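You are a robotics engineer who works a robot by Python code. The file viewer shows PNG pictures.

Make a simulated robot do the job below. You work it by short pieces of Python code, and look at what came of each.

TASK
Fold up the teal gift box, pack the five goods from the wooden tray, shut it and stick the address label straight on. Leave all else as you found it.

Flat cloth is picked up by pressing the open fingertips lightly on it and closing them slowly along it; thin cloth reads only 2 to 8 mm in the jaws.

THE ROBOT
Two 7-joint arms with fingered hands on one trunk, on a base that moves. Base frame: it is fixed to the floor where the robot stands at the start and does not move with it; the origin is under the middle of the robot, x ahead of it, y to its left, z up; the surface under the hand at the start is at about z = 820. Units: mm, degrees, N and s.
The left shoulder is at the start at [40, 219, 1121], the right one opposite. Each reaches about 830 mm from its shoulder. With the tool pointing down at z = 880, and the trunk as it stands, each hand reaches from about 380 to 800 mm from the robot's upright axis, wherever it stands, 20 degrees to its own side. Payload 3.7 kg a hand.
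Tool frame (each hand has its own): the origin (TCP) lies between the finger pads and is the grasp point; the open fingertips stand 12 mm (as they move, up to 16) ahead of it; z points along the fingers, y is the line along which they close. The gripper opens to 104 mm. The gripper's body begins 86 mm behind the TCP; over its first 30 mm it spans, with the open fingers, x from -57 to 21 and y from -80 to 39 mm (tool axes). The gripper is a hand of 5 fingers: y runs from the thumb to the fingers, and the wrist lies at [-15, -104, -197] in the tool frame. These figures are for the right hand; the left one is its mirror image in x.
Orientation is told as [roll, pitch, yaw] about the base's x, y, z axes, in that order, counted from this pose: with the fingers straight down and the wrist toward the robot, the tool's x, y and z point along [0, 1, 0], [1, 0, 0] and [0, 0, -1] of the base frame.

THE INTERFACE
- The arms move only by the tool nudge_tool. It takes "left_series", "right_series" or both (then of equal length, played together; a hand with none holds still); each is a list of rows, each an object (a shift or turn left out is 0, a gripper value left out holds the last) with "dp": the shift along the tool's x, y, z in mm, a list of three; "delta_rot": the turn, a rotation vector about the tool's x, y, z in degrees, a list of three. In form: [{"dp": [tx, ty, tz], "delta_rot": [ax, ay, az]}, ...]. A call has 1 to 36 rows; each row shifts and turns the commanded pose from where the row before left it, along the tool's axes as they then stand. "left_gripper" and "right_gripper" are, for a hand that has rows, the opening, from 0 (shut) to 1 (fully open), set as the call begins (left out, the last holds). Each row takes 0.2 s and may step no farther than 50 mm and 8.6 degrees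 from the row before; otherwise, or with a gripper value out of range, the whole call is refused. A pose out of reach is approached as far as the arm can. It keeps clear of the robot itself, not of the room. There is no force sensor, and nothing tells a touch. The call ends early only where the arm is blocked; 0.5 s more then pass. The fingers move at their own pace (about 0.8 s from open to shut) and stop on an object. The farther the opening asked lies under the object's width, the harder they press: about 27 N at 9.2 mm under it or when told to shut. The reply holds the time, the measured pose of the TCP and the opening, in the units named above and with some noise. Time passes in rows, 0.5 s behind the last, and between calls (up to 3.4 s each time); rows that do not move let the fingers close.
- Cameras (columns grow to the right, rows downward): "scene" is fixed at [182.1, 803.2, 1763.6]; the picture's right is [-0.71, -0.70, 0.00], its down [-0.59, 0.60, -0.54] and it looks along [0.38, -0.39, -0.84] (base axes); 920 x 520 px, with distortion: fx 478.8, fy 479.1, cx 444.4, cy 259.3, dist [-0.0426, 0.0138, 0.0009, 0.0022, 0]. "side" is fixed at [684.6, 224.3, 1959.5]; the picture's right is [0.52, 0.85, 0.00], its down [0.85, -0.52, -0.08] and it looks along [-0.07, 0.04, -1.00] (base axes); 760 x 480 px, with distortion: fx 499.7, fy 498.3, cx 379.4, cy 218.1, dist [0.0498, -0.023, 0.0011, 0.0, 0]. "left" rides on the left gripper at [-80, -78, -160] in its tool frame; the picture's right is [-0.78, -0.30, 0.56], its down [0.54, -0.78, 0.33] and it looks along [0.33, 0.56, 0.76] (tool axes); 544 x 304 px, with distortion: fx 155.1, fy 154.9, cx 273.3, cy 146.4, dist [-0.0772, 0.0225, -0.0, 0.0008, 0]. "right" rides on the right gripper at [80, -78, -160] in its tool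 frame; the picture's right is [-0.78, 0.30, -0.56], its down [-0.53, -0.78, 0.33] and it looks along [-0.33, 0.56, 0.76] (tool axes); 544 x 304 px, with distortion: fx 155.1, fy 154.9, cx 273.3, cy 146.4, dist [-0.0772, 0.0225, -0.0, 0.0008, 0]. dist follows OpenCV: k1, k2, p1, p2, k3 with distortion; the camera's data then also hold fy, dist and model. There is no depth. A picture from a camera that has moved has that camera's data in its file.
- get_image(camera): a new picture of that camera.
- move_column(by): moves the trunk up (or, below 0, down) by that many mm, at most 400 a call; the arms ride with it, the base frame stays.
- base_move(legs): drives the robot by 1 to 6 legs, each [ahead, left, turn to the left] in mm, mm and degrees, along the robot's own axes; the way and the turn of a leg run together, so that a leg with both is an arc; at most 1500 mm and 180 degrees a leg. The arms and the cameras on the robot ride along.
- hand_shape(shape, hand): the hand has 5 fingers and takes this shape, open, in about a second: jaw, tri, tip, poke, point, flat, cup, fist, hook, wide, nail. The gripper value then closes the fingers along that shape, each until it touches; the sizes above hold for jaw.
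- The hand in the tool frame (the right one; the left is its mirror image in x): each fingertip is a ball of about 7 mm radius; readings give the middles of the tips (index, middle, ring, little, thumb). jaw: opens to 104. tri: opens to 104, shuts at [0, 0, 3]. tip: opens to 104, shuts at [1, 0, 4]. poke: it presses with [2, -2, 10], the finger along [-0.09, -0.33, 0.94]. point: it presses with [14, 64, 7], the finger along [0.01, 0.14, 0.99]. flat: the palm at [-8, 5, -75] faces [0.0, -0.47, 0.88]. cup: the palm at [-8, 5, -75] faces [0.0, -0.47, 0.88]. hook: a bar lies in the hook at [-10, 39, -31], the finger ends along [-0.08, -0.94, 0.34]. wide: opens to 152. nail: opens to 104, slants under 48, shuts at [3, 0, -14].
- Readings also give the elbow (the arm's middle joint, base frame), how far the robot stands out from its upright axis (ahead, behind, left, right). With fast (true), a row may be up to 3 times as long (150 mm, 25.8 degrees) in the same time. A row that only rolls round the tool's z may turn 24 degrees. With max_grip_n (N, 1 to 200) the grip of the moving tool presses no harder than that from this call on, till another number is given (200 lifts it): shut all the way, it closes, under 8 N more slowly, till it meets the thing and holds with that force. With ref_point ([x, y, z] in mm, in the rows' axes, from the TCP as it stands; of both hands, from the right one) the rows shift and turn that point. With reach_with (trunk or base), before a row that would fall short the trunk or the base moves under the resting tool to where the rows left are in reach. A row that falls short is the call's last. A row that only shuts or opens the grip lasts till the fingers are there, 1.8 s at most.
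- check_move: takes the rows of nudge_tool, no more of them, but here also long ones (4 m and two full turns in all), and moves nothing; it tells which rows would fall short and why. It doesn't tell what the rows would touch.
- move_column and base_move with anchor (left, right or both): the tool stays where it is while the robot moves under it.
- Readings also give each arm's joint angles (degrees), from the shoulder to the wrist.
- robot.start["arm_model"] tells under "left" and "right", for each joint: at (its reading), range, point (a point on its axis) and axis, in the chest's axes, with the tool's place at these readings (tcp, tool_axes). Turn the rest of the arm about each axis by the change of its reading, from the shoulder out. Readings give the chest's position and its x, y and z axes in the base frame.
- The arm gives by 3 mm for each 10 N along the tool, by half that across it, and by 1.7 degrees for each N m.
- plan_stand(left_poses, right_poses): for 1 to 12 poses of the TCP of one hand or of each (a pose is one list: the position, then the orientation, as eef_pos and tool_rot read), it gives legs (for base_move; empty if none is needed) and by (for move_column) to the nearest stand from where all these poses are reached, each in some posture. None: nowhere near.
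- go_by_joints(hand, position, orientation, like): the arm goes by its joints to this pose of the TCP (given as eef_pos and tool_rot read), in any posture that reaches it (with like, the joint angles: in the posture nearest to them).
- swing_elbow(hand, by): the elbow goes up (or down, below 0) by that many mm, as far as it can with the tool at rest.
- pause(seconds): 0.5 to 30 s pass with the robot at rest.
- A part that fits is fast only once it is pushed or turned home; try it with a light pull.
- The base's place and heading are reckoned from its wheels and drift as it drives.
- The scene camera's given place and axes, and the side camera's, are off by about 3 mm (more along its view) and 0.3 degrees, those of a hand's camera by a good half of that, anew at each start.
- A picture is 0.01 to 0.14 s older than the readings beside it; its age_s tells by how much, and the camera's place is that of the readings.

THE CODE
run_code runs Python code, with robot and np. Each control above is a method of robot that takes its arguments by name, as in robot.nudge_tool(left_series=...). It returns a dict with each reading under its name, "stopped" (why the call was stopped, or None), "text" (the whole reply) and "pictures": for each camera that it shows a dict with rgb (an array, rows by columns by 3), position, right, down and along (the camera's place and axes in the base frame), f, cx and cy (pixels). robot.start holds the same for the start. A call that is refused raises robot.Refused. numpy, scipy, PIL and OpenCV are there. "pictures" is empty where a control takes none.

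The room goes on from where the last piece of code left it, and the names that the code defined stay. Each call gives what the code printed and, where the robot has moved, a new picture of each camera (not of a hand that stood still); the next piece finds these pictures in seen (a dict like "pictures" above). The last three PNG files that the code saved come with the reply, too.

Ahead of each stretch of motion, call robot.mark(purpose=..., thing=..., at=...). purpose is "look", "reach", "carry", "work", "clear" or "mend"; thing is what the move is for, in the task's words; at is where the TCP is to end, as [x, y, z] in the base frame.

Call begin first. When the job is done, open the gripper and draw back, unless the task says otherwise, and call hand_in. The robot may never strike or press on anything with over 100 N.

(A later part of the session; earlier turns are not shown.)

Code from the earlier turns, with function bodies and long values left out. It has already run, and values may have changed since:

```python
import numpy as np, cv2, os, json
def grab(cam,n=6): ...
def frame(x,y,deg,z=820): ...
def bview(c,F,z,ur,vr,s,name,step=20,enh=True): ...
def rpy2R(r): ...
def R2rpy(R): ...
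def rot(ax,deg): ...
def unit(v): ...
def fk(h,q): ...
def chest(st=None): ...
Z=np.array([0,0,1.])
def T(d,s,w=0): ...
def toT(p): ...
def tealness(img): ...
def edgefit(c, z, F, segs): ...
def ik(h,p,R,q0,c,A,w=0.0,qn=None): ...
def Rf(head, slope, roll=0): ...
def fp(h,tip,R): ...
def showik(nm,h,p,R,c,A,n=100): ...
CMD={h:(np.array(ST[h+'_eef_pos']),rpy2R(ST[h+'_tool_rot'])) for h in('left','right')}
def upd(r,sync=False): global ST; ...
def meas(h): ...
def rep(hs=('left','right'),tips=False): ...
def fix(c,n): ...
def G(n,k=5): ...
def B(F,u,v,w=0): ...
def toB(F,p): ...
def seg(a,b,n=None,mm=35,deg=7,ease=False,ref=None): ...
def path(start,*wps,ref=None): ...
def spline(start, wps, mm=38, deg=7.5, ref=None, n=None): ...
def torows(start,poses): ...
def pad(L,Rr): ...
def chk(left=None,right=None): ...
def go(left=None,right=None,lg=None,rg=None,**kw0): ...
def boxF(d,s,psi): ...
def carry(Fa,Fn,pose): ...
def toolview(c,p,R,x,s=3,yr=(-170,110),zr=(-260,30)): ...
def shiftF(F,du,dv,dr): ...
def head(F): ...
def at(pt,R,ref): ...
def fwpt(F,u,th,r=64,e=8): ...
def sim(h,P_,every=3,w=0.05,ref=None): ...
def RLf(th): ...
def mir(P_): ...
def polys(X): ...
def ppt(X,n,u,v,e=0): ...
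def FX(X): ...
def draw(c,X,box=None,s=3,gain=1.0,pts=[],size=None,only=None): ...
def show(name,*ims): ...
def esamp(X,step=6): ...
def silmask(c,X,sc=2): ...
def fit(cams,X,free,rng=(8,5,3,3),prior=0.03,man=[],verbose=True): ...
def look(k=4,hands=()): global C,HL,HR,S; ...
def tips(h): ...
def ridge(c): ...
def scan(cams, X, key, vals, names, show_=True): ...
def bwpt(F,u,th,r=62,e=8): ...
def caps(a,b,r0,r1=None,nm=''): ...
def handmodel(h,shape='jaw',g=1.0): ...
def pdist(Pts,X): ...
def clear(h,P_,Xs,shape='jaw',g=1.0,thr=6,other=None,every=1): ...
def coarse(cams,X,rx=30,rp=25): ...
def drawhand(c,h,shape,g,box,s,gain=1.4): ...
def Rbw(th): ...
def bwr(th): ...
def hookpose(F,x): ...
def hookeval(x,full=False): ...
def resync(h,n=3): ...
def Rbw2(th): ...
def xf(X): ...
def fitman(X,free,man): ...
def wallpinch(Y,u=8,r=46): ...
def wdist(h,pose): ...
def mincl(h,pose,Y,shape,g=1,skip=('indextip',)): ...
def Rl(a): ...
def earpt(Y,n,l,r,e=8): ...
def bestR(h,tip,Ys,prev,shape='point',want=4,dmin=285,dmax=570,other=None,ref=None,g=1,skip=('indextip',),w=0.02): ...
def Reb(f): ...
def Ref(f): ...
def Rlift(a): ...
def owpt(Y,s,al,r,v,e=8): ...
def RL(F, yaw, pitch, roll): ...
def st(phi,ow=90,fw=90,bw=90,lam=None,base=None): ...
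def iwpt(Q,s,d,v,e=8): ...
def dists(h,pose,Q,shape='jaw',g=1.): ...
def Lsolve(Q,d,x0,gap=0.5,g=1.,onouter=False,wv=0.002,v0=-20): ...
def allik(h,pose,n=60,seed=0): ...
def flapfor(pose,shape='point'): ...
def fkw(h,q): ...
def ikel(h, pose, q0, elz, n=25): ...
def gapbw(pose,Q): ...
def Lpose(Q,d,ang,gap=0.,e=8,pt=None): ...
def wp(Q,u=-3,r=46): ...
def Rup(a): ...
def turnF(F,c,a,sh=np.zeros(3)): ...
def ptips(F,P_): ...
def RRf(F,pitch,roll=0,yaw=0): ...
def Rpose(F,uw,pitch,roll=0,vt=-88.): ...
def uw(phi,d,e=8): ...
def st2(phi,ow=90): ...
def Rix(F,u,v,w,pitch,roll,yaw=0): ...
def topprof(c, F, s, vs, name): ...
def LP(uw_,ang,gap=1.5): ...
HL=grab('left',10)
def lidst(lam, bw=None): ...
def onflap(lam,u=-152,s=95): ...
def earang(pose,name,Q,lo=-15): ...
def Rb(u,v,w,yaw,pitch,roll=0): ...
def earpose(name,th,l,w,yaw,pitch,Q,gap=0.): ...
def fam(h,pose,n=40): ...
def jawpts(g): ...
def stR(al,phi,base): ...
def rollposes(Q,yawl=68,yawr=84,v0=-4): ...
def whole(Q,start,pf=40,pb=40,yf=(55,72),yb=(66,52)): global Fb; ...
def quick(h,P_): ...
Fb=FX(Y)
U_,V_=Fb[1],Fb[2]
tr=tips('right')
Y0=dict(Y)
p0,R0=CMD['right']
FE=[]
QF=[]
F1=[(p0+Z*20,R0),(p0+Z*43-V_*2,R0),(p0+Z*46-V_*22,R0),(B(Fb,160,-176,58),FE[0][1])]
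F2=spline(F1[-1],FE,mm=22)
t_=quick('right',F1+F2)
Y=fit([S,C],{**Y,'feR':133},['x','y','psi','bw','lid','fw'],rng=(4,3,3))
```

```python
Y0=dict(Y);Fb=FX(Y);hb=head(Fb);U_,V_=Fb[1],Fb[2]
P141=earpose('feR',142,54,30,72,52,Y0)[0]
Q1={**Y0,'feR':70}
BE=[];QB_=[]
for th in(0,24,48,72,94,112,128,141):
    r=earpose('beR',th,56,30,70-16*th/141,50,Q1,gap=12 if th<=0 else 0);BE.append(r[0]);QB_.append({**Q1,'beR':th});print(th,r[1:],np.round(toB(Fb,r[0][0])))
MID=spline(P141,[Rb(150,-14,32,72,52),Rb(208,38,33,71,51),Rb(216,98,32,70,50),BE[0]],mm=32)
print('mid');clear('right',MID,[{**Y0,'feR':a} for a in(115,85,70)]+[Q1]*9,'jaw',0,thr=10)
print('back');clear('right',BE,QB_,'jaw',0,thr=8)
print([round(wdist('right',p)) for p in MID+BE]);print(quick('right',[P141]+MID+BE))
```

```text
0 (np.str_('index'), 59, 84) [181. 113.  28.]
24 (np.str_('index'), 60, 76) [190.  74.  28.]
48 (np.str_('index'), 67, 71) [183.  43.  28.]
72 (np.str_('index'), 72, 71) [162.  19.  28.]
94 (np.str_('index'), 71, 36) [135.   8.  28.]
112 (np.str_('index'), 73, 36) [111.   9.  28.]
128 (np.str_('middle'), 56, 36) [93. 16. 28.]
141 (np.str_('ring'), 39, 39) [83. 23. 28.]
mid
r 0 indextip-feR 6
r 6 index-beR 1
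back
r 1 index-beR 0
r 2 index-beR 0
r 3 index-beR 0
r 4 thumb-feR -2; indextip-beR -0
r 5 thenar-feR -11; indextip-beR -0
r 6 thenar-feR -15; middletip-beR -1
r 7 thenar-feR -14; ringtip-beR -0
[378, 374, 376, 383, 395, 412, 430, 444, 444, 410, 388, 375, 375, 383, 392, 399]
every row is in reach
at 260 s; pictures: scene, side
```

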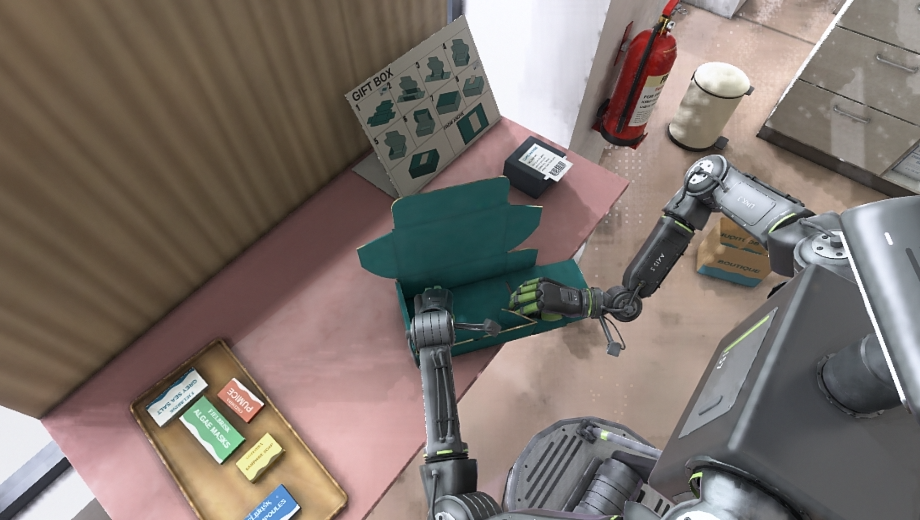

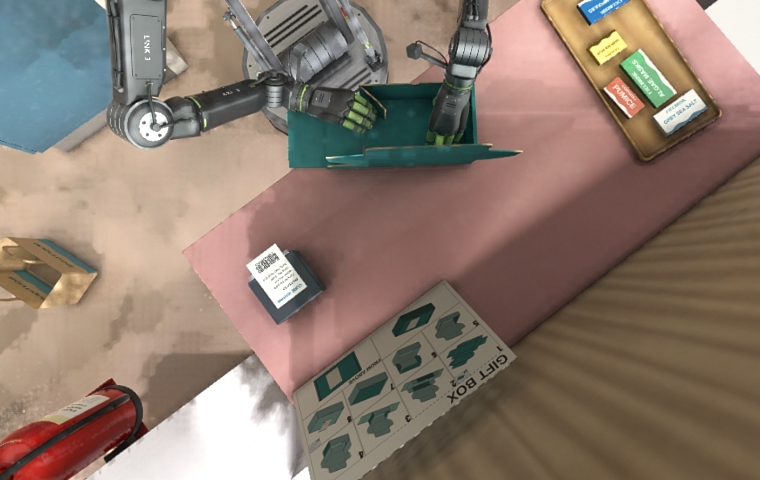

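```python
BE=[];QB_=[]
for th,l,yaw in((0,46,84),(24,42,84),(48,40,82),(72,40,78),(94,42,74),(112,46,71),(128,52,68),(141,56,66)):
    r=earpose('beR',th,l,27,yaw,51,Q1,gap=12 if th<=0 else 0);BE.append(r[0]);QB_.append({**Q1,'beR':th});print(th,r[1:],np.round(toB(Fb,r[0][0])))
MID=spline(P141,[Rb(150,-14,31,73,52),Rb(218,40,31,76,51),Rb(222,110,30,82,51),BE[0]],mm=32)
print('mid');clear('right',MID,[{**Y0,'feR':a} for a in(115,85,70)]+[Q1]*9,'jaw',0,thr=10)
print('back');clear('right',BE,QB_,'jaw',0,thr=8)
print([round(wdist('right',p)) for p in MID+BE]);print(quick('right',[P141]+MID+BE))
```

```text
0 (np.str_('index'), 55, 81) [174. 115.  25.]
24 (np.str_('index'), 53, 78) [180.  79.  25.]
48 (np.str_('index'), 57, 78) [173.  53.  25.]
72 (np.str_('index'), 55, 33) [156.  33.  25.]
94 (np.str_('index'), 59, 33) [135.  23.  25.]
112 (np.str_('middle'), 46, 33) [116.  20.  25.]
128 (np.str_('ring'), 35, 36) [100.  19.  25.]
141 (np.str_('ring'), 40, 36) [88. 21. 25.]
mid
r 0 indextip-feR 6
r 2 thumbtip-owR 10
r 3 thumbtip-owR 9; thumbtip-brR 9; thumb-iwR 10
r 4 thumbtip-iwR 9
r 5 thumbtip-iwR 8
r 8 thumbtip-table 10
back
r 1 index-beR 0; thumbtip-owR 6; thumb-brR 8
r 2 index-beR 0; thumbtip-owR 6
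r 3 indextip-beR -0; thumbtip-owR 7
r 4 indextip-beR -0; thumbtip-owR 7
r 5 thumbtip-fl 8; thenar-feR 3; middletip-beR -1
r 6 thumbtip-fl 8; thenar-feR -13; ringtip-beR -0
r 7 thumbtip-fl 8; thenar-feR -15; ringtip-beR -1; wrist-iwR 7
[379, 377, 381, 390, 406, 432, 460, 479, 487, 487, 461, 439, 419, 409, 408, 408, 410]
right hand would fall short: row 8, 9 (row 8: joint 3, 7 at its end (1 is at the shoulder); short by 27.0 mm and 2.0 degrees; another posture of the arm reaches the last pose; with reach_with the robot looks fo
at 260 s; pictures: scene, side
```

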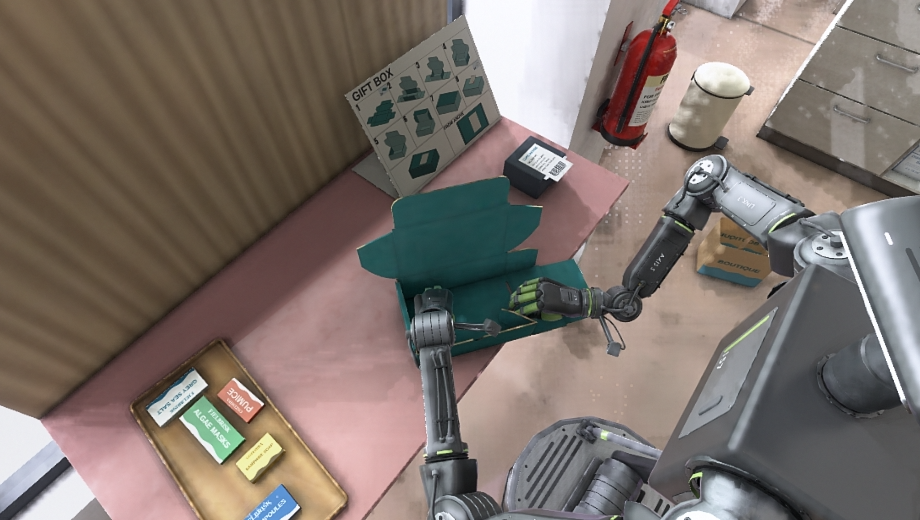

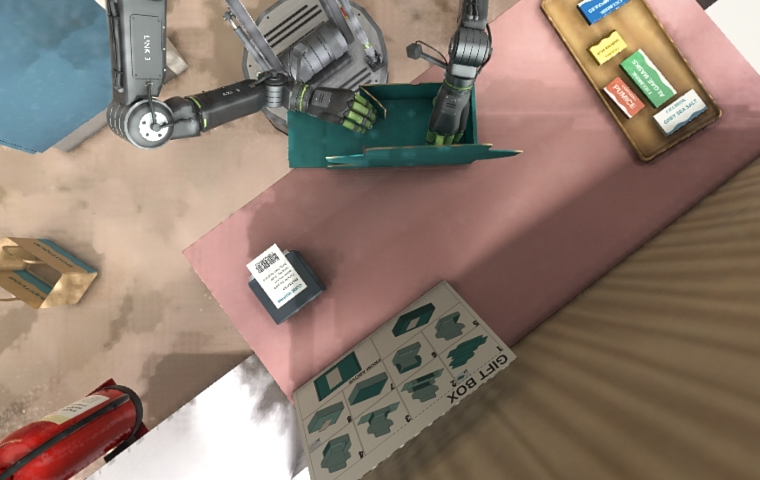

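```python
BE=[];QB_=[]
for th,l,yaw in((0,44,71),(24,38,72),(48,36,73),(72,38,73),(94,42,73),(112,46,71),(128,52,68),(140,56,66)):
    r=earpose('beR',th,l,28,yaw,50,Q1,gap=12 if th<=0 else 0);BE.append(r[0]);QB_.append({**Q1,'beR':th});print(th,r[1:],np.round(toB(Fb,r[0][0])))
MID=spline(P141,[Rb(150,-14,32,72,52),Rb(218,40,32,71,51),Rb(220,116,31,70,50),BE[0]],mm=32)
print('mid');clear('right',MID[2:],Q1,'jaw',0,thr=9)
RR=[P141]+MID+spline(BE[0],BE[1:],mm=22)
t_=quick('right',RR);print(t_);assert 'every row' in t_
bad=min(dists('right',p,Q1,g=0)[0]['beR'].min() for p in MID);print(bad);assert bad>7
robot.mark(purpose='work',thing='back right ear of the gift box',at=[float(x) for x in RR[-1][0]])
go(right=RR)
rep(tips=True);look(3,('left','right'))
Y=fit([S,C],{**Y,'feR':90,'beR':138},['x','y','psi','bw','lid','fw'],rng=(4,3,3))
Y['feR']=scan([S,C],Y,'feR',np.arange(60,130,2),['feR']);Y['beR']=scan([S,C,HL],Y,'beR',np.arange(100,150,2),['beR'])
show('a.png',draw(S,Y,size=460,gain=1.4),draw(C,Y,size=460,gain=1.4))
show('b.png',draw(HL,Y,box=[260,0,544,200],size=500,gain=1.8),draw(HR,Y,box=[150,60,400,280],size=500,gain=1.8))
```

```text
0 (np.str_('thenar'), 102, 52) [169. 123.  26.]
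24 (np.str_('index'), 45, 79) [174.  82.  26.]
48 (np.str_('index'), 50, 79) [171.  58.  26.]
72 (np.str_('index'), 56, 74) [156.  35.  26.]
94 (np.str_('index'), 59, 34) [135.  23.  26.]
112 (np.str_('middle'), 46, 34) [116.  20.  26.]
128 (np.str_('ring'), 35, 37) [100.  18.  26.]
140 (np.str_('ring'), 40, 37) [89. 20. 26.]
mid
every row is in reach
11.92345140704819
t 264.1 stopped None
left [490.7 493.4 833.2] [-0.1, -1.1, -45.6] err [ 1.3 -3.7  9.2] [-0.3 -0.1 -0.2] w 86.6 q [ 45  24 -54  85  53 -59  -8]
   tips [[-5.9, 50.1, 5.1], [11.2, 49.3, 2.6], [27.8, 51.7, 0.0], [42.5, 50.5, -15.8], [0.4, -54.2, 2.3]]
right [449.6 361.8 845.9] [-0.2, -50.4, 36.7] err [ 0.7 -1.3 -0.1] [ 0.1 -0.4  0.1] w 0.1 q [  57   45 -114  104  -67  -54  132]
   tips [[6.0, 3.2, 3.9], [-10.8, 4.1, 3.4], [-28.0, 1.9, 0.6], [-41.5, 4.9, -11.2], [-1.7, 1.0, 0.8]]
{'x': (474.2, 0.1), 'y': (451.8, 0.1), 'psi': (-30.4, 0.0), 'bw': (85.8, 0.2), 'lid': (-0.4, 0.3), 'fw': (84.9, 0.2)} n [245, 331] med 0.29 table [98.9 42. ]
feR 78 per cam [np.int64(94), np.int64(76)]
beR 140 per cam [np.int64(126), np.int64(142), np.int64(140)]
at 264 s; pictures: scene, right, side, a.png, b.png
```

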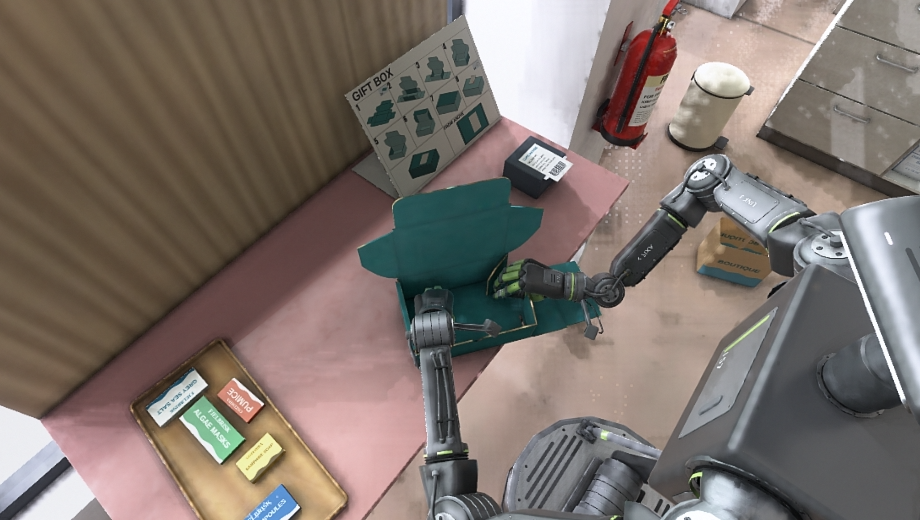

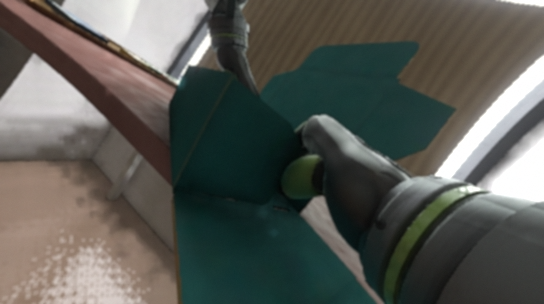

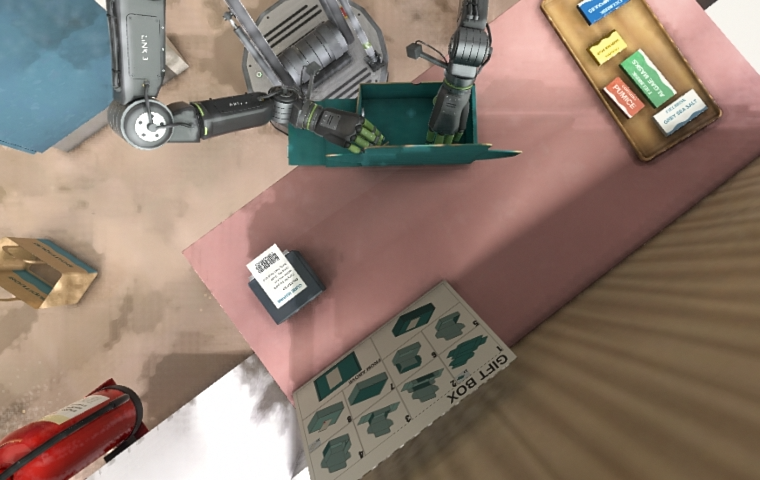

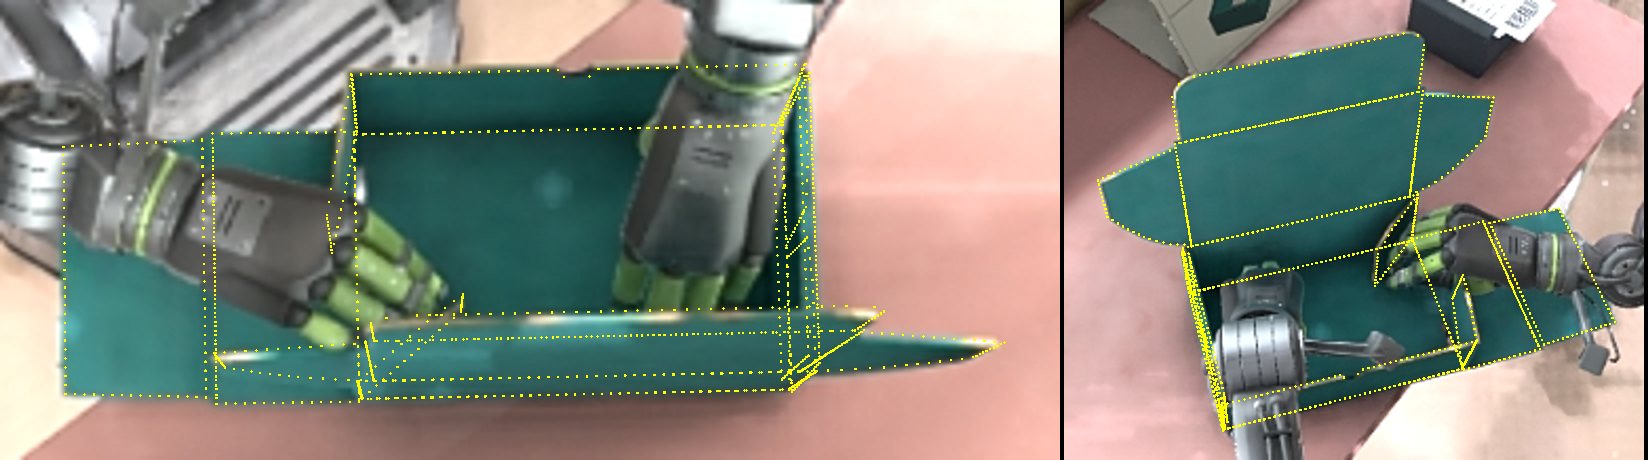

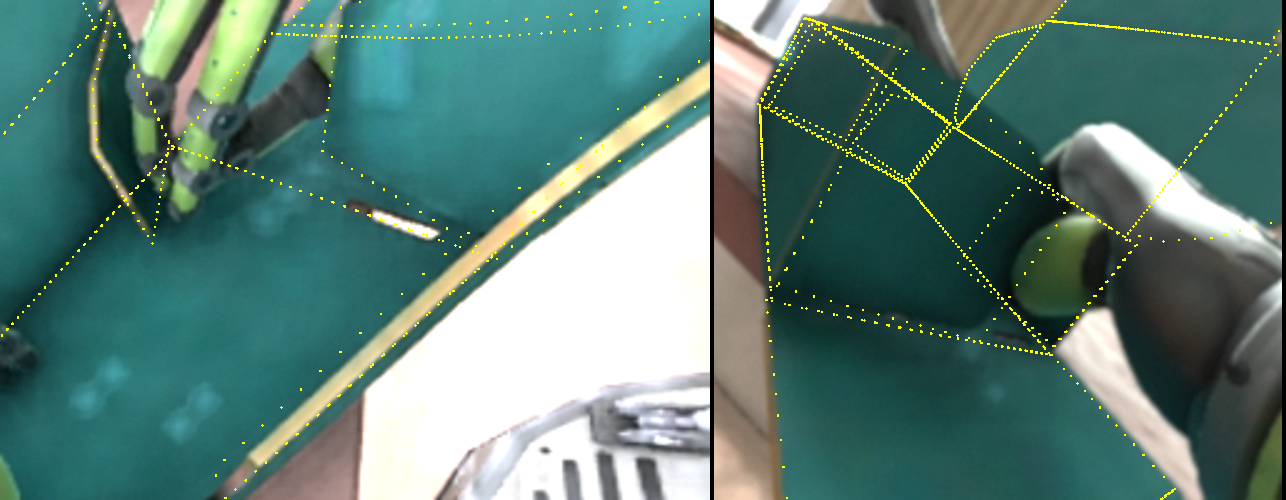

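```python
Y0=dict(Y);Fb=FX(Y);hb=head(Fb);U_,V_=Fb[1],Fb[2]
Q2={**Y0,'feR':72,'beR':72}
P145=earpose('beR',146,56,28,66,50,Q2)[0]
gO=0.7
def model(g):
    A,nm=handmodel('right','jaw',g);A=A.copy();ex=4*np.sin(np.pi*g)
    for k in range(len(A)):
        if nm[k].endswith('tip'):A[k,2]-=ex
    return A,nm
def flappose(Q,d,v,pitch,yaw,g,gap=0.):
    A,nm=model(g);R=RRf(FX(Q),pitch,0,yaw);md=jawpts(g)[1];e=45.
    for _ in range(40):
        P_=at(iwpt(Q,1,d,v,e),R,md);W=P_[0]+A[:,:3]@R.T;Rm,t=xf(Q)['iwR'];q=(W-t)@Rm
        dd=pdist(W,Q)['iwR']-A[:,3];fing=np.array([n.startswith(('index','middle','ring','little')) for n in nm]);k=np.where(fing,dd,99).argmin()
        if abs(dd[k]-gap)<.1:break
        e-=(dd[k]-gap)*.8
    return P_,nm[k],round(q[k,0]-212.5),round(e)
LF=[];QL=[]
for al,p,d in((0,70,62),(10,70,60),(20,69,58),(31,68,56),(42,67,54)):
    Q=stR(al,0,Q2);r=flappose(Q,d,0,p,69+al/10,gO,gap=7 if al==0 else 0);LF.append(r[0]);QL.append(Q);print(al,r[1:],np.round(toB(Fb,r[0][0])))
RA=[P145]+spline(P145,[Rb(170,26,32,68,51),Rb(270,14,34,68,56),Rb(332,4,24,68,62)],mm=36)
RB=spline(RA[-1],[(LF[0][0]+U_*42+Z*4,LF[0][1]),LF[0]],mm=24)
clear('right',RA[3:],Q2,'jaw',0,thr=8);print('-');clear('right',RB,Q2,'jaw',[.35]+[gO]*9,thr=8);print('-');clear('right',LF,QL,'jaw',gO,thr=8)
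print([round(wdist('right',p)) for p in RA+RB+LF]);print(quick('right',RA+RB+LF))
```

```text
0 (np.str_('index'), 86, 42) [288. -17. -80.]
10 (np.str_('index'), 84, 27) [289. -17. -40.]
20 (np.str_('index'), 86, 23) [284. -17. -10.]
31 (np.str_('index'), 82, 18) [273. -17.  21.]
42 (np.str_('index'), 81, 13) [255. -16.  48.]
-
-
r 0 index-iwR 7
r 1 index-iwR 0
r 2 index-iwR 0
r 3 index-iwR 0
r 4 index-iwR 0
[407, 392, 381, 375, 374, 377, 391, 413, 438, 463, 490, 520, 527, 526, 526, 490, 459, 429, 402]
every row is in reach
at 264 s; pictures: scene, side
```

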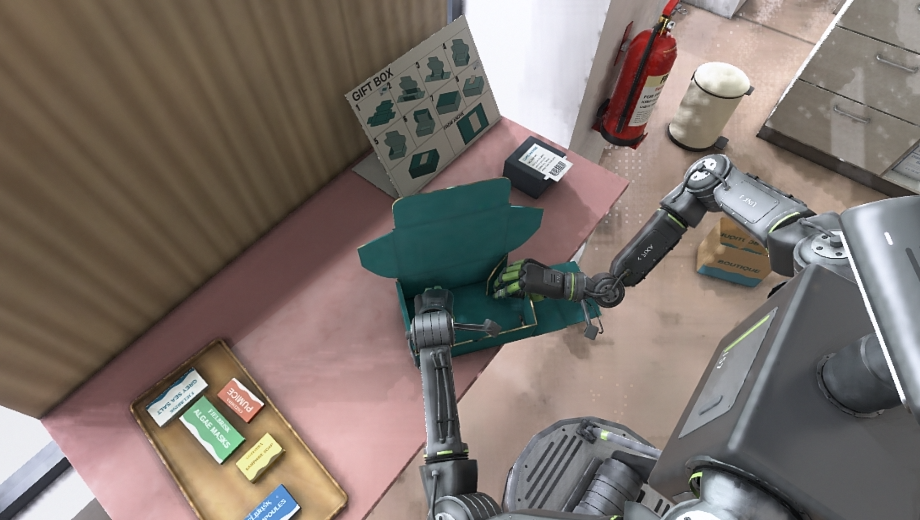

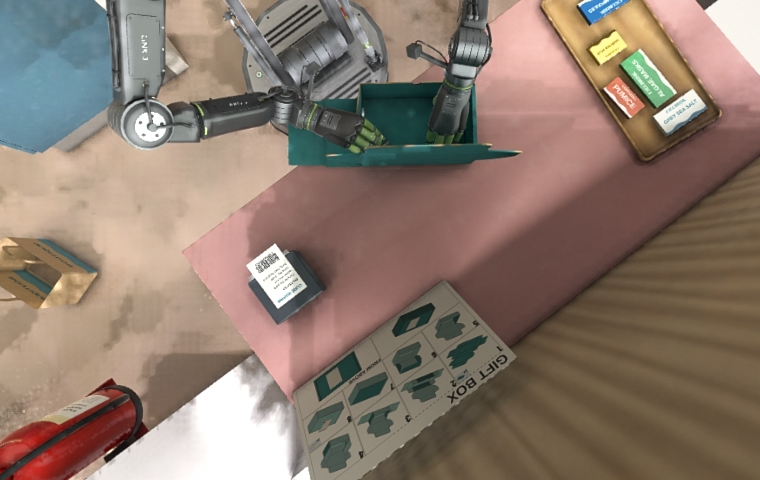

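```python
robot.mark(purpose='reach',thing='right side wall of the gift box',at=[float(x) for x in LF[0][0]])
go(right=RA)
look(2);ea=[scan([S,C],{**Y0,'feR':72,'beR':72},k,np.arange(56,96,1.),[k]) for k in('feR','beR')]
assert min(ea)>62
RB=spline(RA[-1],[(LF[0][0]+U_*46+Z*4,LF[0][1]),LF[0]],mm=24)
robot.mark(purpose='work',thing='right side wall of the gift box',at=[float(x) for x in LF[-1][0]])
go(right=RB+spline(LF[0],LF[1:],mm=22),rg=gO)
rep(tips=True);look(4,('left','right'))
Y=fit([S,C],{**QL[-1],'owR':34,'brR':10,'iwR':10},['x','y','psi','bw','lid','fw','owR','brR'],rng=(7,4,3,3))
for k in('feR','beR'):Y[k]=scan([S,C,HL],Y,k,np.arange(60,110,1.),[k])
show('a.png',draw(S,Y,size=460,gain=1.4),draw(C,Y,size=460,gain=1.4))
show('b.png',draw(HL,Y,box=[300,0,544,150],size=450,gain=1.8),draw(HR,Y,box=[130,0,400,240],size=450,gain=1.8))
```

```text
feR 66.0 per cam [np.float64(67.0), np.float64(65.0)]
beR 71.0 per cam [np.float64(70.0), np.float64(71.0)]
t 269.4 stopped None
left [490.5 493.2 833.2] [0.0, -1.1, -45.6] err [ 1.1 -3.9  9.2] [-0.2 -0.2 -0.2] w 86.7 q [ 45  24 -54  85  53 -59  -8]
   tips [[-6.2, 50.8, 4.7], [11.2, 49.3, 2.6], [27.8, 51.7, 0.0], [42.5, 50.5, -15.8], [0.1, -54.1, 1.6]]
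right [329.8 238.7 866.7] [-0.1, -67.3, 43.0] err [-0.8 -1.3 -0.9] [ 0.2 -0.2  0.2] w 72.9 q [  42   65 -116  105 -110  -75  156]
   tips [[5.3, 40.6, 3.8], [-10.6, 44.2, 4.1], [-27.0, 43.9, -0.2], [-42.2, 43.9, -12.9], [0.0, -44.8, 3.2]]
{'x': (474.3, 0.1), 'y': (451.8, 0.1), 'psi': (-30.4, 0.0), 'bw': (85.9, 0.2), 'lid': (-0.5, 0.3), 'fw': (84.7, 0.2), 'owR': (19.2, 0.4), 'brR': (39.2, 0.6)} n [237, 347] med 0.27 table [99. 42.]
feR 66.0 per cam [np.float64(67.0), np.float64(65.0), np.float64(94.0)]
beR 70.0 per cam [np.float64(70.0), np.float64(70.0), np.float64(93.0)]
at 269 s; pictures: scene, right, side, a.png, b.png
```

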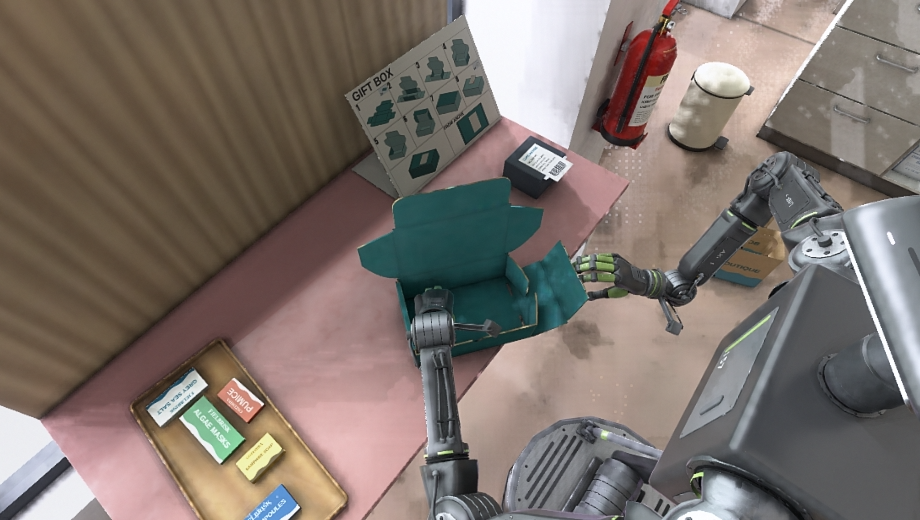

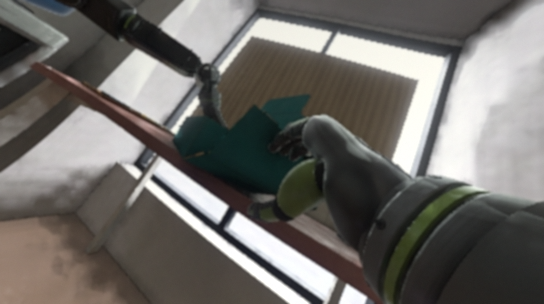

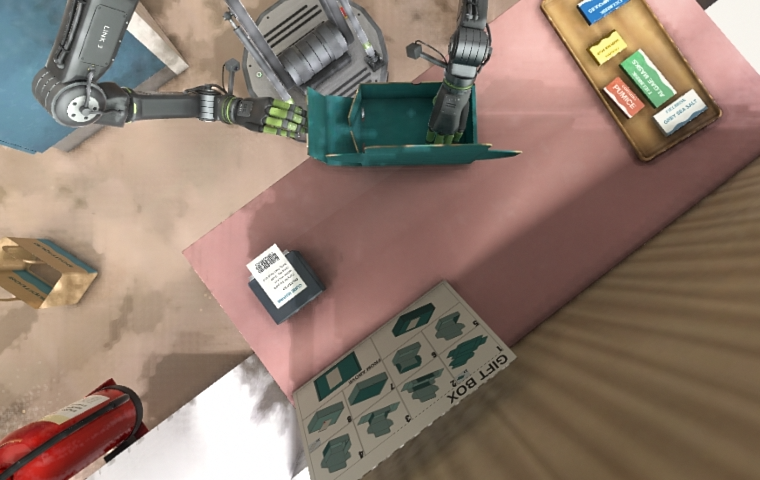

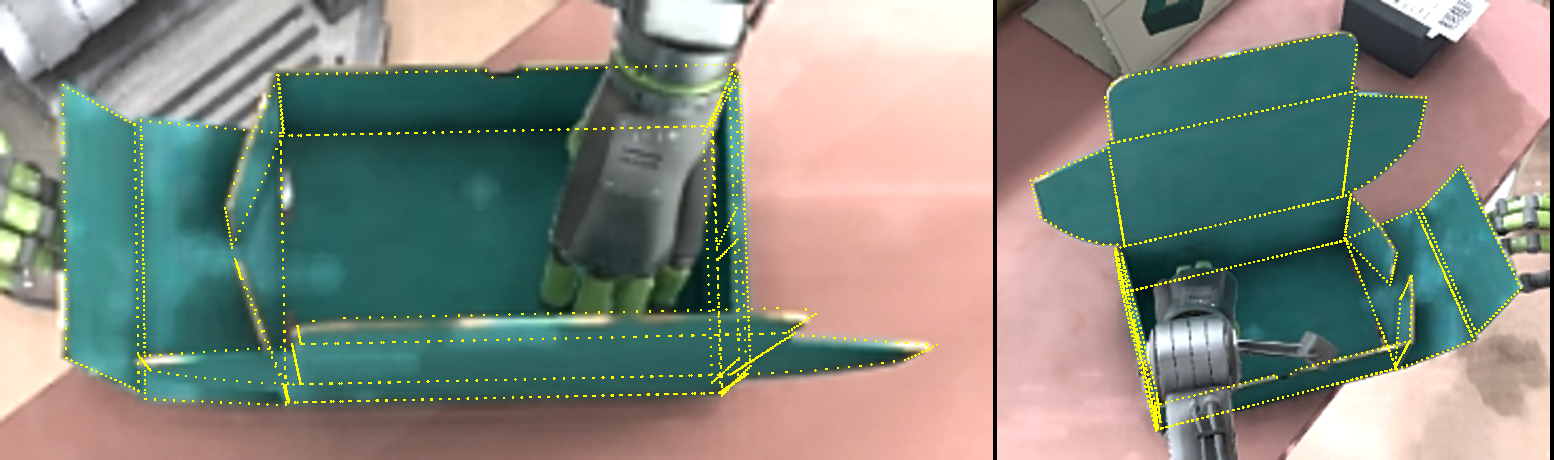

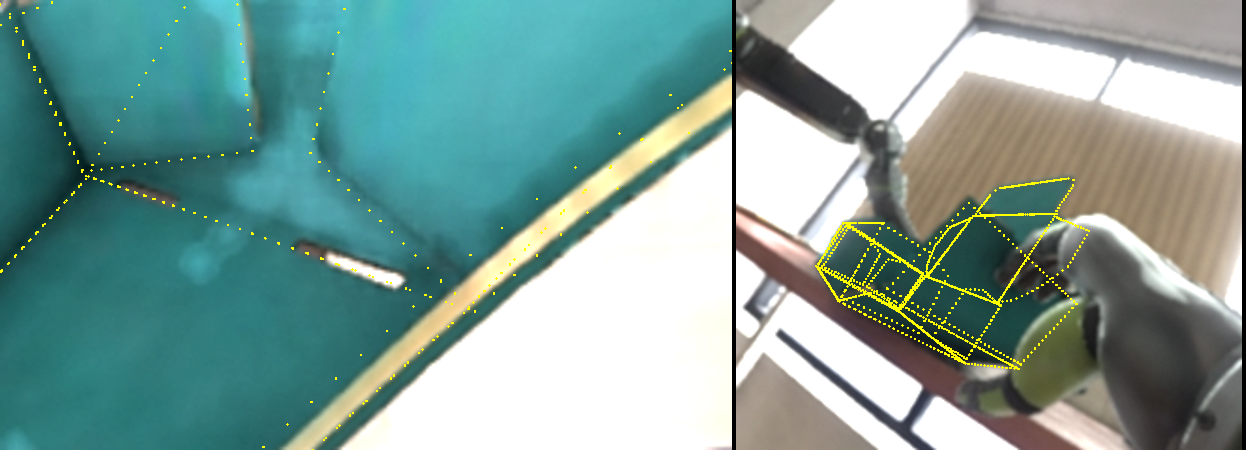

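```python
Y0=dict(Y);Y0.update(brR=25,iwR=24);Fb=FX(Y);hb=head(Fb);U_,V_=Fb[1],Fb[2]
def mir(t):return np.array(t)*[-1,1,1]
def modelL(g):
    A,nm=model(g);A=A.copy();A[:,0]*=-1;return A,nm
def clr(h,P_,Qs,g,thr=6,other=None):
    for i,P1 in enumerate(P_):
        gi=g[min(i,len(g)-1)] if hasattr(g,'__len__') else g
        A,nm=(modelL if h=='left' else model)(gi);W=P1[0]+A[:,:3]@P1[1].T;D=pdist(W,Qs[min(i,len(Qs)-1)] if isinstance(Qs,list) else Qs);o=[]
        if other:
            A2,_=(model if h=='left' else modelL)(other[1]);P2=other[0][min(i,len(other[0])-1)];W2=P2[0]+A2[:,:3]@P2[1].T;D['HAND']=(np.linalg.norm(W[:,None]-W2,axis=2)-A2[:,3]).min(1)-8
        for n,d in D.items():
            d=d-A[:,3];k=d.argmin()
            if d[k]<thr:o.append('%s-%s %.0f'%(nm[k],n,d[k]))
        if o:print(h[0],i,'; '.join(o))
gL=0.62;ixL,mdL,thL=[mir(t) for t in jawpts(gL)]
def Lr(u,v,wt,yaw=-72,pitch=27):
    R=RRf(Fb,pitch,0,yaw);p=B(Fb,u,v,0)-R@(ixL+mdL)/2;p=p+Z*(wt-toB(Fb,p+R@thL)[2]);return p,R
Qrest={**Y0,'owR':10,'brR':13,'iwR':12}
K=[Lr(172,-3,85),Lr(172,-3,14),Lr(131,-3,13),Lr(130,-3,1)]
A,nm=modelL(gL)
for P_ in K[1:]:
    W=P_[0]+A[:,:3]@P_[1].T;print([np.round(toB(Fb,W[nm==n][0])) for n in('indextip','middletip','ringtip','littletip','thumbtip')])
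def earL(P_,name,Q):
    W=P_[0]+A[:,:3]@P_[1].T;f=np.array([n.startswith(('index','middle','ring','little')) for n in nm])
    for th in np.arange(125,50,-1.):
        if (pdist(W,{**Q,name:th})[name]-A[:,3])[f].min()<0:return th+1
print(earL(K[2],'feR',Qrest),earL(K[2],'beR',Qrest))
clr('left',seg(K[0],K[1],n=5),Qrest,gL,8);print('-')
for al in(40,50,60):clr('left',[Lr(130,-3,9)],{**Y0,'owR':al,'brR':18,'iwR':18,'feR':92,'beR':98},gL,8)
p0,R0=CMD['left']
LA=spline(CMD['left'],[(p0+Z*50,R0),(B(Fb,15,-22,112),RRf(Fb,12,0,-42)),K[0],K[1]],mm=26)
clr('left',LA,Qrest,[.75,gL],8)
print(len(LA),quick('left',LA+K[2:]));sim('left',LA+K[2:],every=4,w=0)
```

```text
[array([175., -11.,  49.]), array([170.,   5.,  48.]), array([163.,  21.,  52.]), array([152.,  33.,  66.]), array([106., -27.,  14.])]
[array([134., -11.,  48.]), array([129.,   5.,  47.]), array([122.,  21.,  51.]), array([111.,  33.,  65.]), array([ 65., -27.,  13.])]
[array([133., -11.,  36.]), array([128.,   5.,  35.]), array([121.,  21.,  39.]), array([110.,  33.,  53.]), array([ 64., -27.,   1.])]
90.0 115.0
l 3 littletip-beR 2
l 4 thumbtip-fl 5; little-beR 2; thumbtip-table 7
-
l 0 thumbtip-fl -0; index-feR 1; ring-beR -4; thumbtip-table 2
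l 0 thumbtip-fl -0; index-feR 1; ring-beR -4; thumbtip-table 2
l 0 thumbtip-fl -0; index-feR 1; ring-beR -4; index-owR 6; thumbtip-table 2
l 12 littletip-beR 7
l 13 thumbtip-fl 5; little-beR 2; thumbtip-table 7
14 every row is in reach
0 [ 46  25 -53  87  54 -61  -7] 0.0 elbow [-153.  375.  193.] pt [119.  86.  30.]
4 [ 49  27 -50  93  74 -65 -26] 0.0 elbow [-145.  387.  210.] pt [ 85.  56. 108.]
8 [ 47  19 -50  89  89 -66 -48] 0.0 elbow [-142.  345.  189.] pt [ 27. -22. 110.]
12 [ 44  11 -51  74  98 -71 -72] 0.0 elbow [-147.  300.  169.] pt [  4. -59.  60.]
15 [ 44  11 -49  63 101 -74 -83] 0.0 elbow [-146.  301.  170.] pt [ 29. -26.  21.]
at 269 s; pictures: scene, side
```

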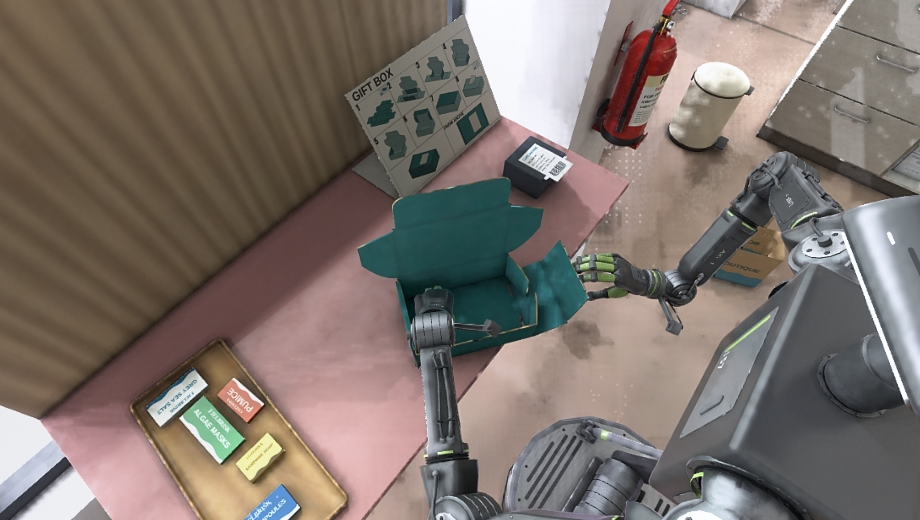

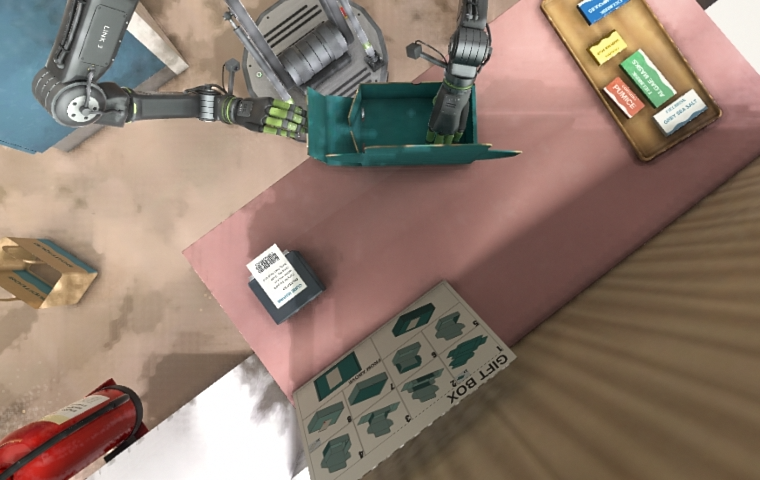

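```python
def Lr(u,v,wt,yaw=-88,pitch=25):
    R=RRf(Fb,pitch,0,yaw);p=B(Fb,u,v,0)-R@(ixL+mdL)/2;p=p+Z*(wt-toB(Fb,p+R@thL)[2]);return p,R
K=[Lr(176,-12,84),Lr(176,-12,15),Lr(137,-12,13),Lr(137,-12,2)]
for P_ in K[1:]:
    W=P_[0]+A[:,:3]@P_[1].T;print([np.round(toB(Fb,W[nm==n][0])) for n in('indextip','middletip','ringtip','littletip','thumbtip')])
Kh=Lr(137,-12,9);print(earL(Kh,'feR',Qrest),earL(Kh,'beR',Qrest))
for al in(40,50):clr('left',[Kh],{**Y0,'owR':al,'brR':18,'iwR':18,'feR':88,'beR':94},gL,8)
LA=spline(CMD['left'],[(p0+Z*50,R0),(B(Fb,15,-22,112),RRf(Fb,12,0,-50)),K[0],K[1]],mm=26)
print('-');clr('left',LA,Qrest,[.75,gL],9)
print(len(LA),quick('left',LA+K[2:]));sim('left',LA+K[2:],every=4,w=0)
# right hand: ease the flap to rest
Pw=flappose({**Qrest,'brR':10,'iwR':10},54,0,68,72,gO,gap=3);print(Pw[1:],np.round(toB(Fb,Pw[0][0])),np.round(toB(Fb,CMD['right'][0])))
clr('left',LA[6:],Qrest,gL,15,other=([Pw[0]],gO))
```

```text
[array([177., -21.,  47.]), array([176.,  -4.,  46.]), array([174.,  13.,  50.]), array([167.,  28.,  65.]), array([104., -17.,  15.])]
[array([138., -21.,  45.]), array([137.,  -4.,  44.]), array([135.,  13.,  48.]), array([128.,  28.,  63.]), array([ 65., -17.,  13.])]
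[array([138., -21.,  34.]), array([137.,  -4.,  33.]), array([135.,  13.,  37.]), array([128.,  28.,  52.]), array([ 65., -17.,   2.])]
88.0 94.0
l 0 thumbtip-fl -0; index-feR 1; little-beR 1; thumbtip-table 2
l 0 thumbtip-fl -0; index-feR 1; little-beR 1; middletip-owR 8; thumbtip-table 2
-
l 15 thumbtip-fl 6; thumbtip-table 8
16 every row is in reach
0 [ 46  25 -53  86  54 -61  -7] 0.0 elbow [-153.  374.  193.] pt [119.  86.  29.]
4 [ 51  27 -50  89  75 -66 -28] 0.0 elbow [-141.  385.  214.] pt [98. 68. 98.]
8 [ 51  20 -50  83  92 -73 -54] 0.0 elbow [-129.  348.  207.] pt [ 48.  10. 111.]
12 [ 54   5 -52  64 103 -86 -77] 0.0 elbow [-110.  268.  210.] pt [  4. -60. 104.]
16 [ 53   3 -53  46 103 -89 -95] 0.0 elbow [-112.  255.  207.] pt [ 27. -29.  32.]
17 [ 53   2 -53  43 103 -89 -97] 0.0 elbow [-113.  250.  206.] pt [ 27. -29.  21.]
(np.str_('index'), 84, 22) [284. -17. -14.] [255. -17.  48.]
l 9 thumbtip-fl 6; index-feR 14; thumbtip-table 8
at 269 s; pictures: scene, side
```

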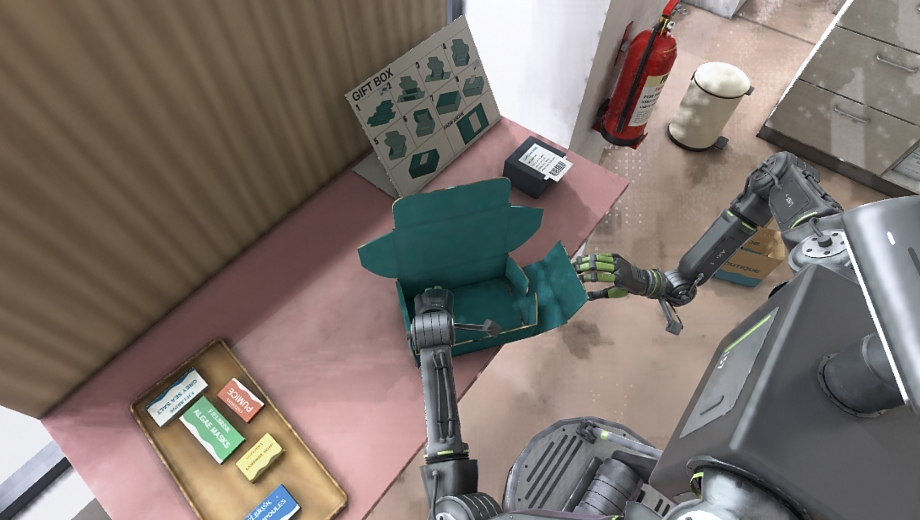

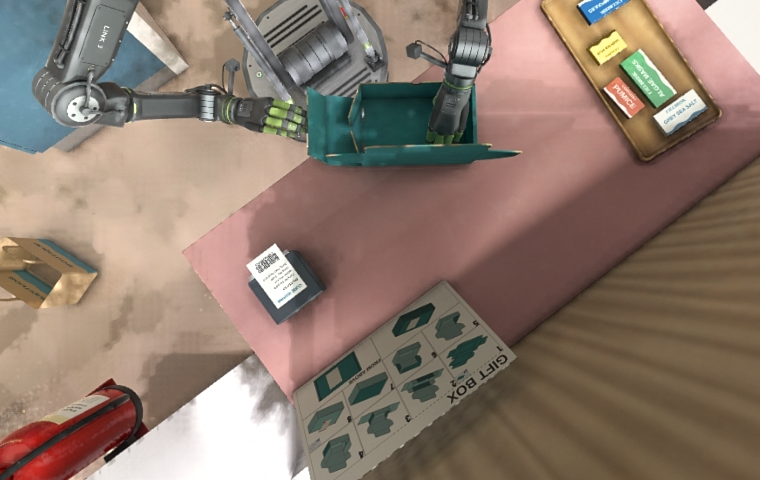

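```python
RR=seg(CMD['right'],Pw[0],n=3)
LL=[CMD['left']]*3+LA+[Lr(157,-12,14),K[2],K[3]]
robot.mark(purpose='work',thing='right ears of the gift box',at=[float(x) for x in LL[-1][0]])
go(LL,RR,lg=None) if 0 else None
go(right=RR)
go(left=LL[3:],lg=gL)
rep(tips=True);look(3,('left','right'))
Y=fit([S,C],{**Qrest,'feR':88,'beR':94},['x','y','psi','bw','lid','fw','owR','brR'],rng=(7,4,3,3))
Fb=FX(Y);hb=head(Fb);U_,V_=Fb[1],Fb[2];print([np.round(toB(Fb,t)) for t in tips('left')])
for k in('feR','beR'):Y[k]=scan([S,C,HL],Y,k,np.arange(60,110,1.),[k])
show('a.png',draw(S,Y,size=460,gain=1.4),draw(C,Y,size=460,gain=1.4))
show('b.png',draw(HL,Y,box=[200,60,480,300],size=600,gain=1.8))
```

```text
t 274.8 stopped None
left [412.  371.7 850.1] [0.6, -24.8, -118.8] err [ 2.2 -1.9  9.2] [-0.1 -0.6 -0.1] w 61.0 q [ 52   2 -51  46 101 -89 -95]
   tips [[-5.9, 39.8, 4.1], [11.5, 39.1, 4.4], [26.9, 39.9, 0.4], [41.5, 41.8, -12.4], [-0.8, -35.8, 3.1]]
right [314.8 214.4 803.8] [0.5, -68.3, 41.3] err [-1.2 -0.8 -2.5] [ 0.3 -0.1  0.2] w 72.8 q [  35   57 -118   89 -111  -86  160]
   tips [[6.2, 43.1, 4.4], [-10.4, 43.1, 3.4], [-27.0, 43.9, -0.2], [-42.2, 43.9, -12.9], [0.0, -44.8, 3.2]]
{'x': (478.4, 0.1), 'y': (455.8, 0.1), 'psi': (-30.5, 0.0), 'bw': (85.9, 0.2), 'lid': (-0.5, 0.3), 'fw': (85.1, 0.2), 'owR': (10.0, 0.6), 'brR': (3.2, 1.4)} n [220, 406] med 0.3 table [103.5  45.6]
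[array([144., -19.,  43.]), array([143.,  -2.,  43.]), array([142.,  13.,  47.]), array([138.,  28.,  59.]), array([ 75., -16.,  12.])]
feR 85.0 per cam [np.float64(67.0), np.float64(88.0), np.float64(101.0)]
beR 72.0 per cam [np.float64(93.0), np.float64(63.0), np.float64(72.0)]
at 275 s; pictures: scene, right, left, side, a.png, b.png
```

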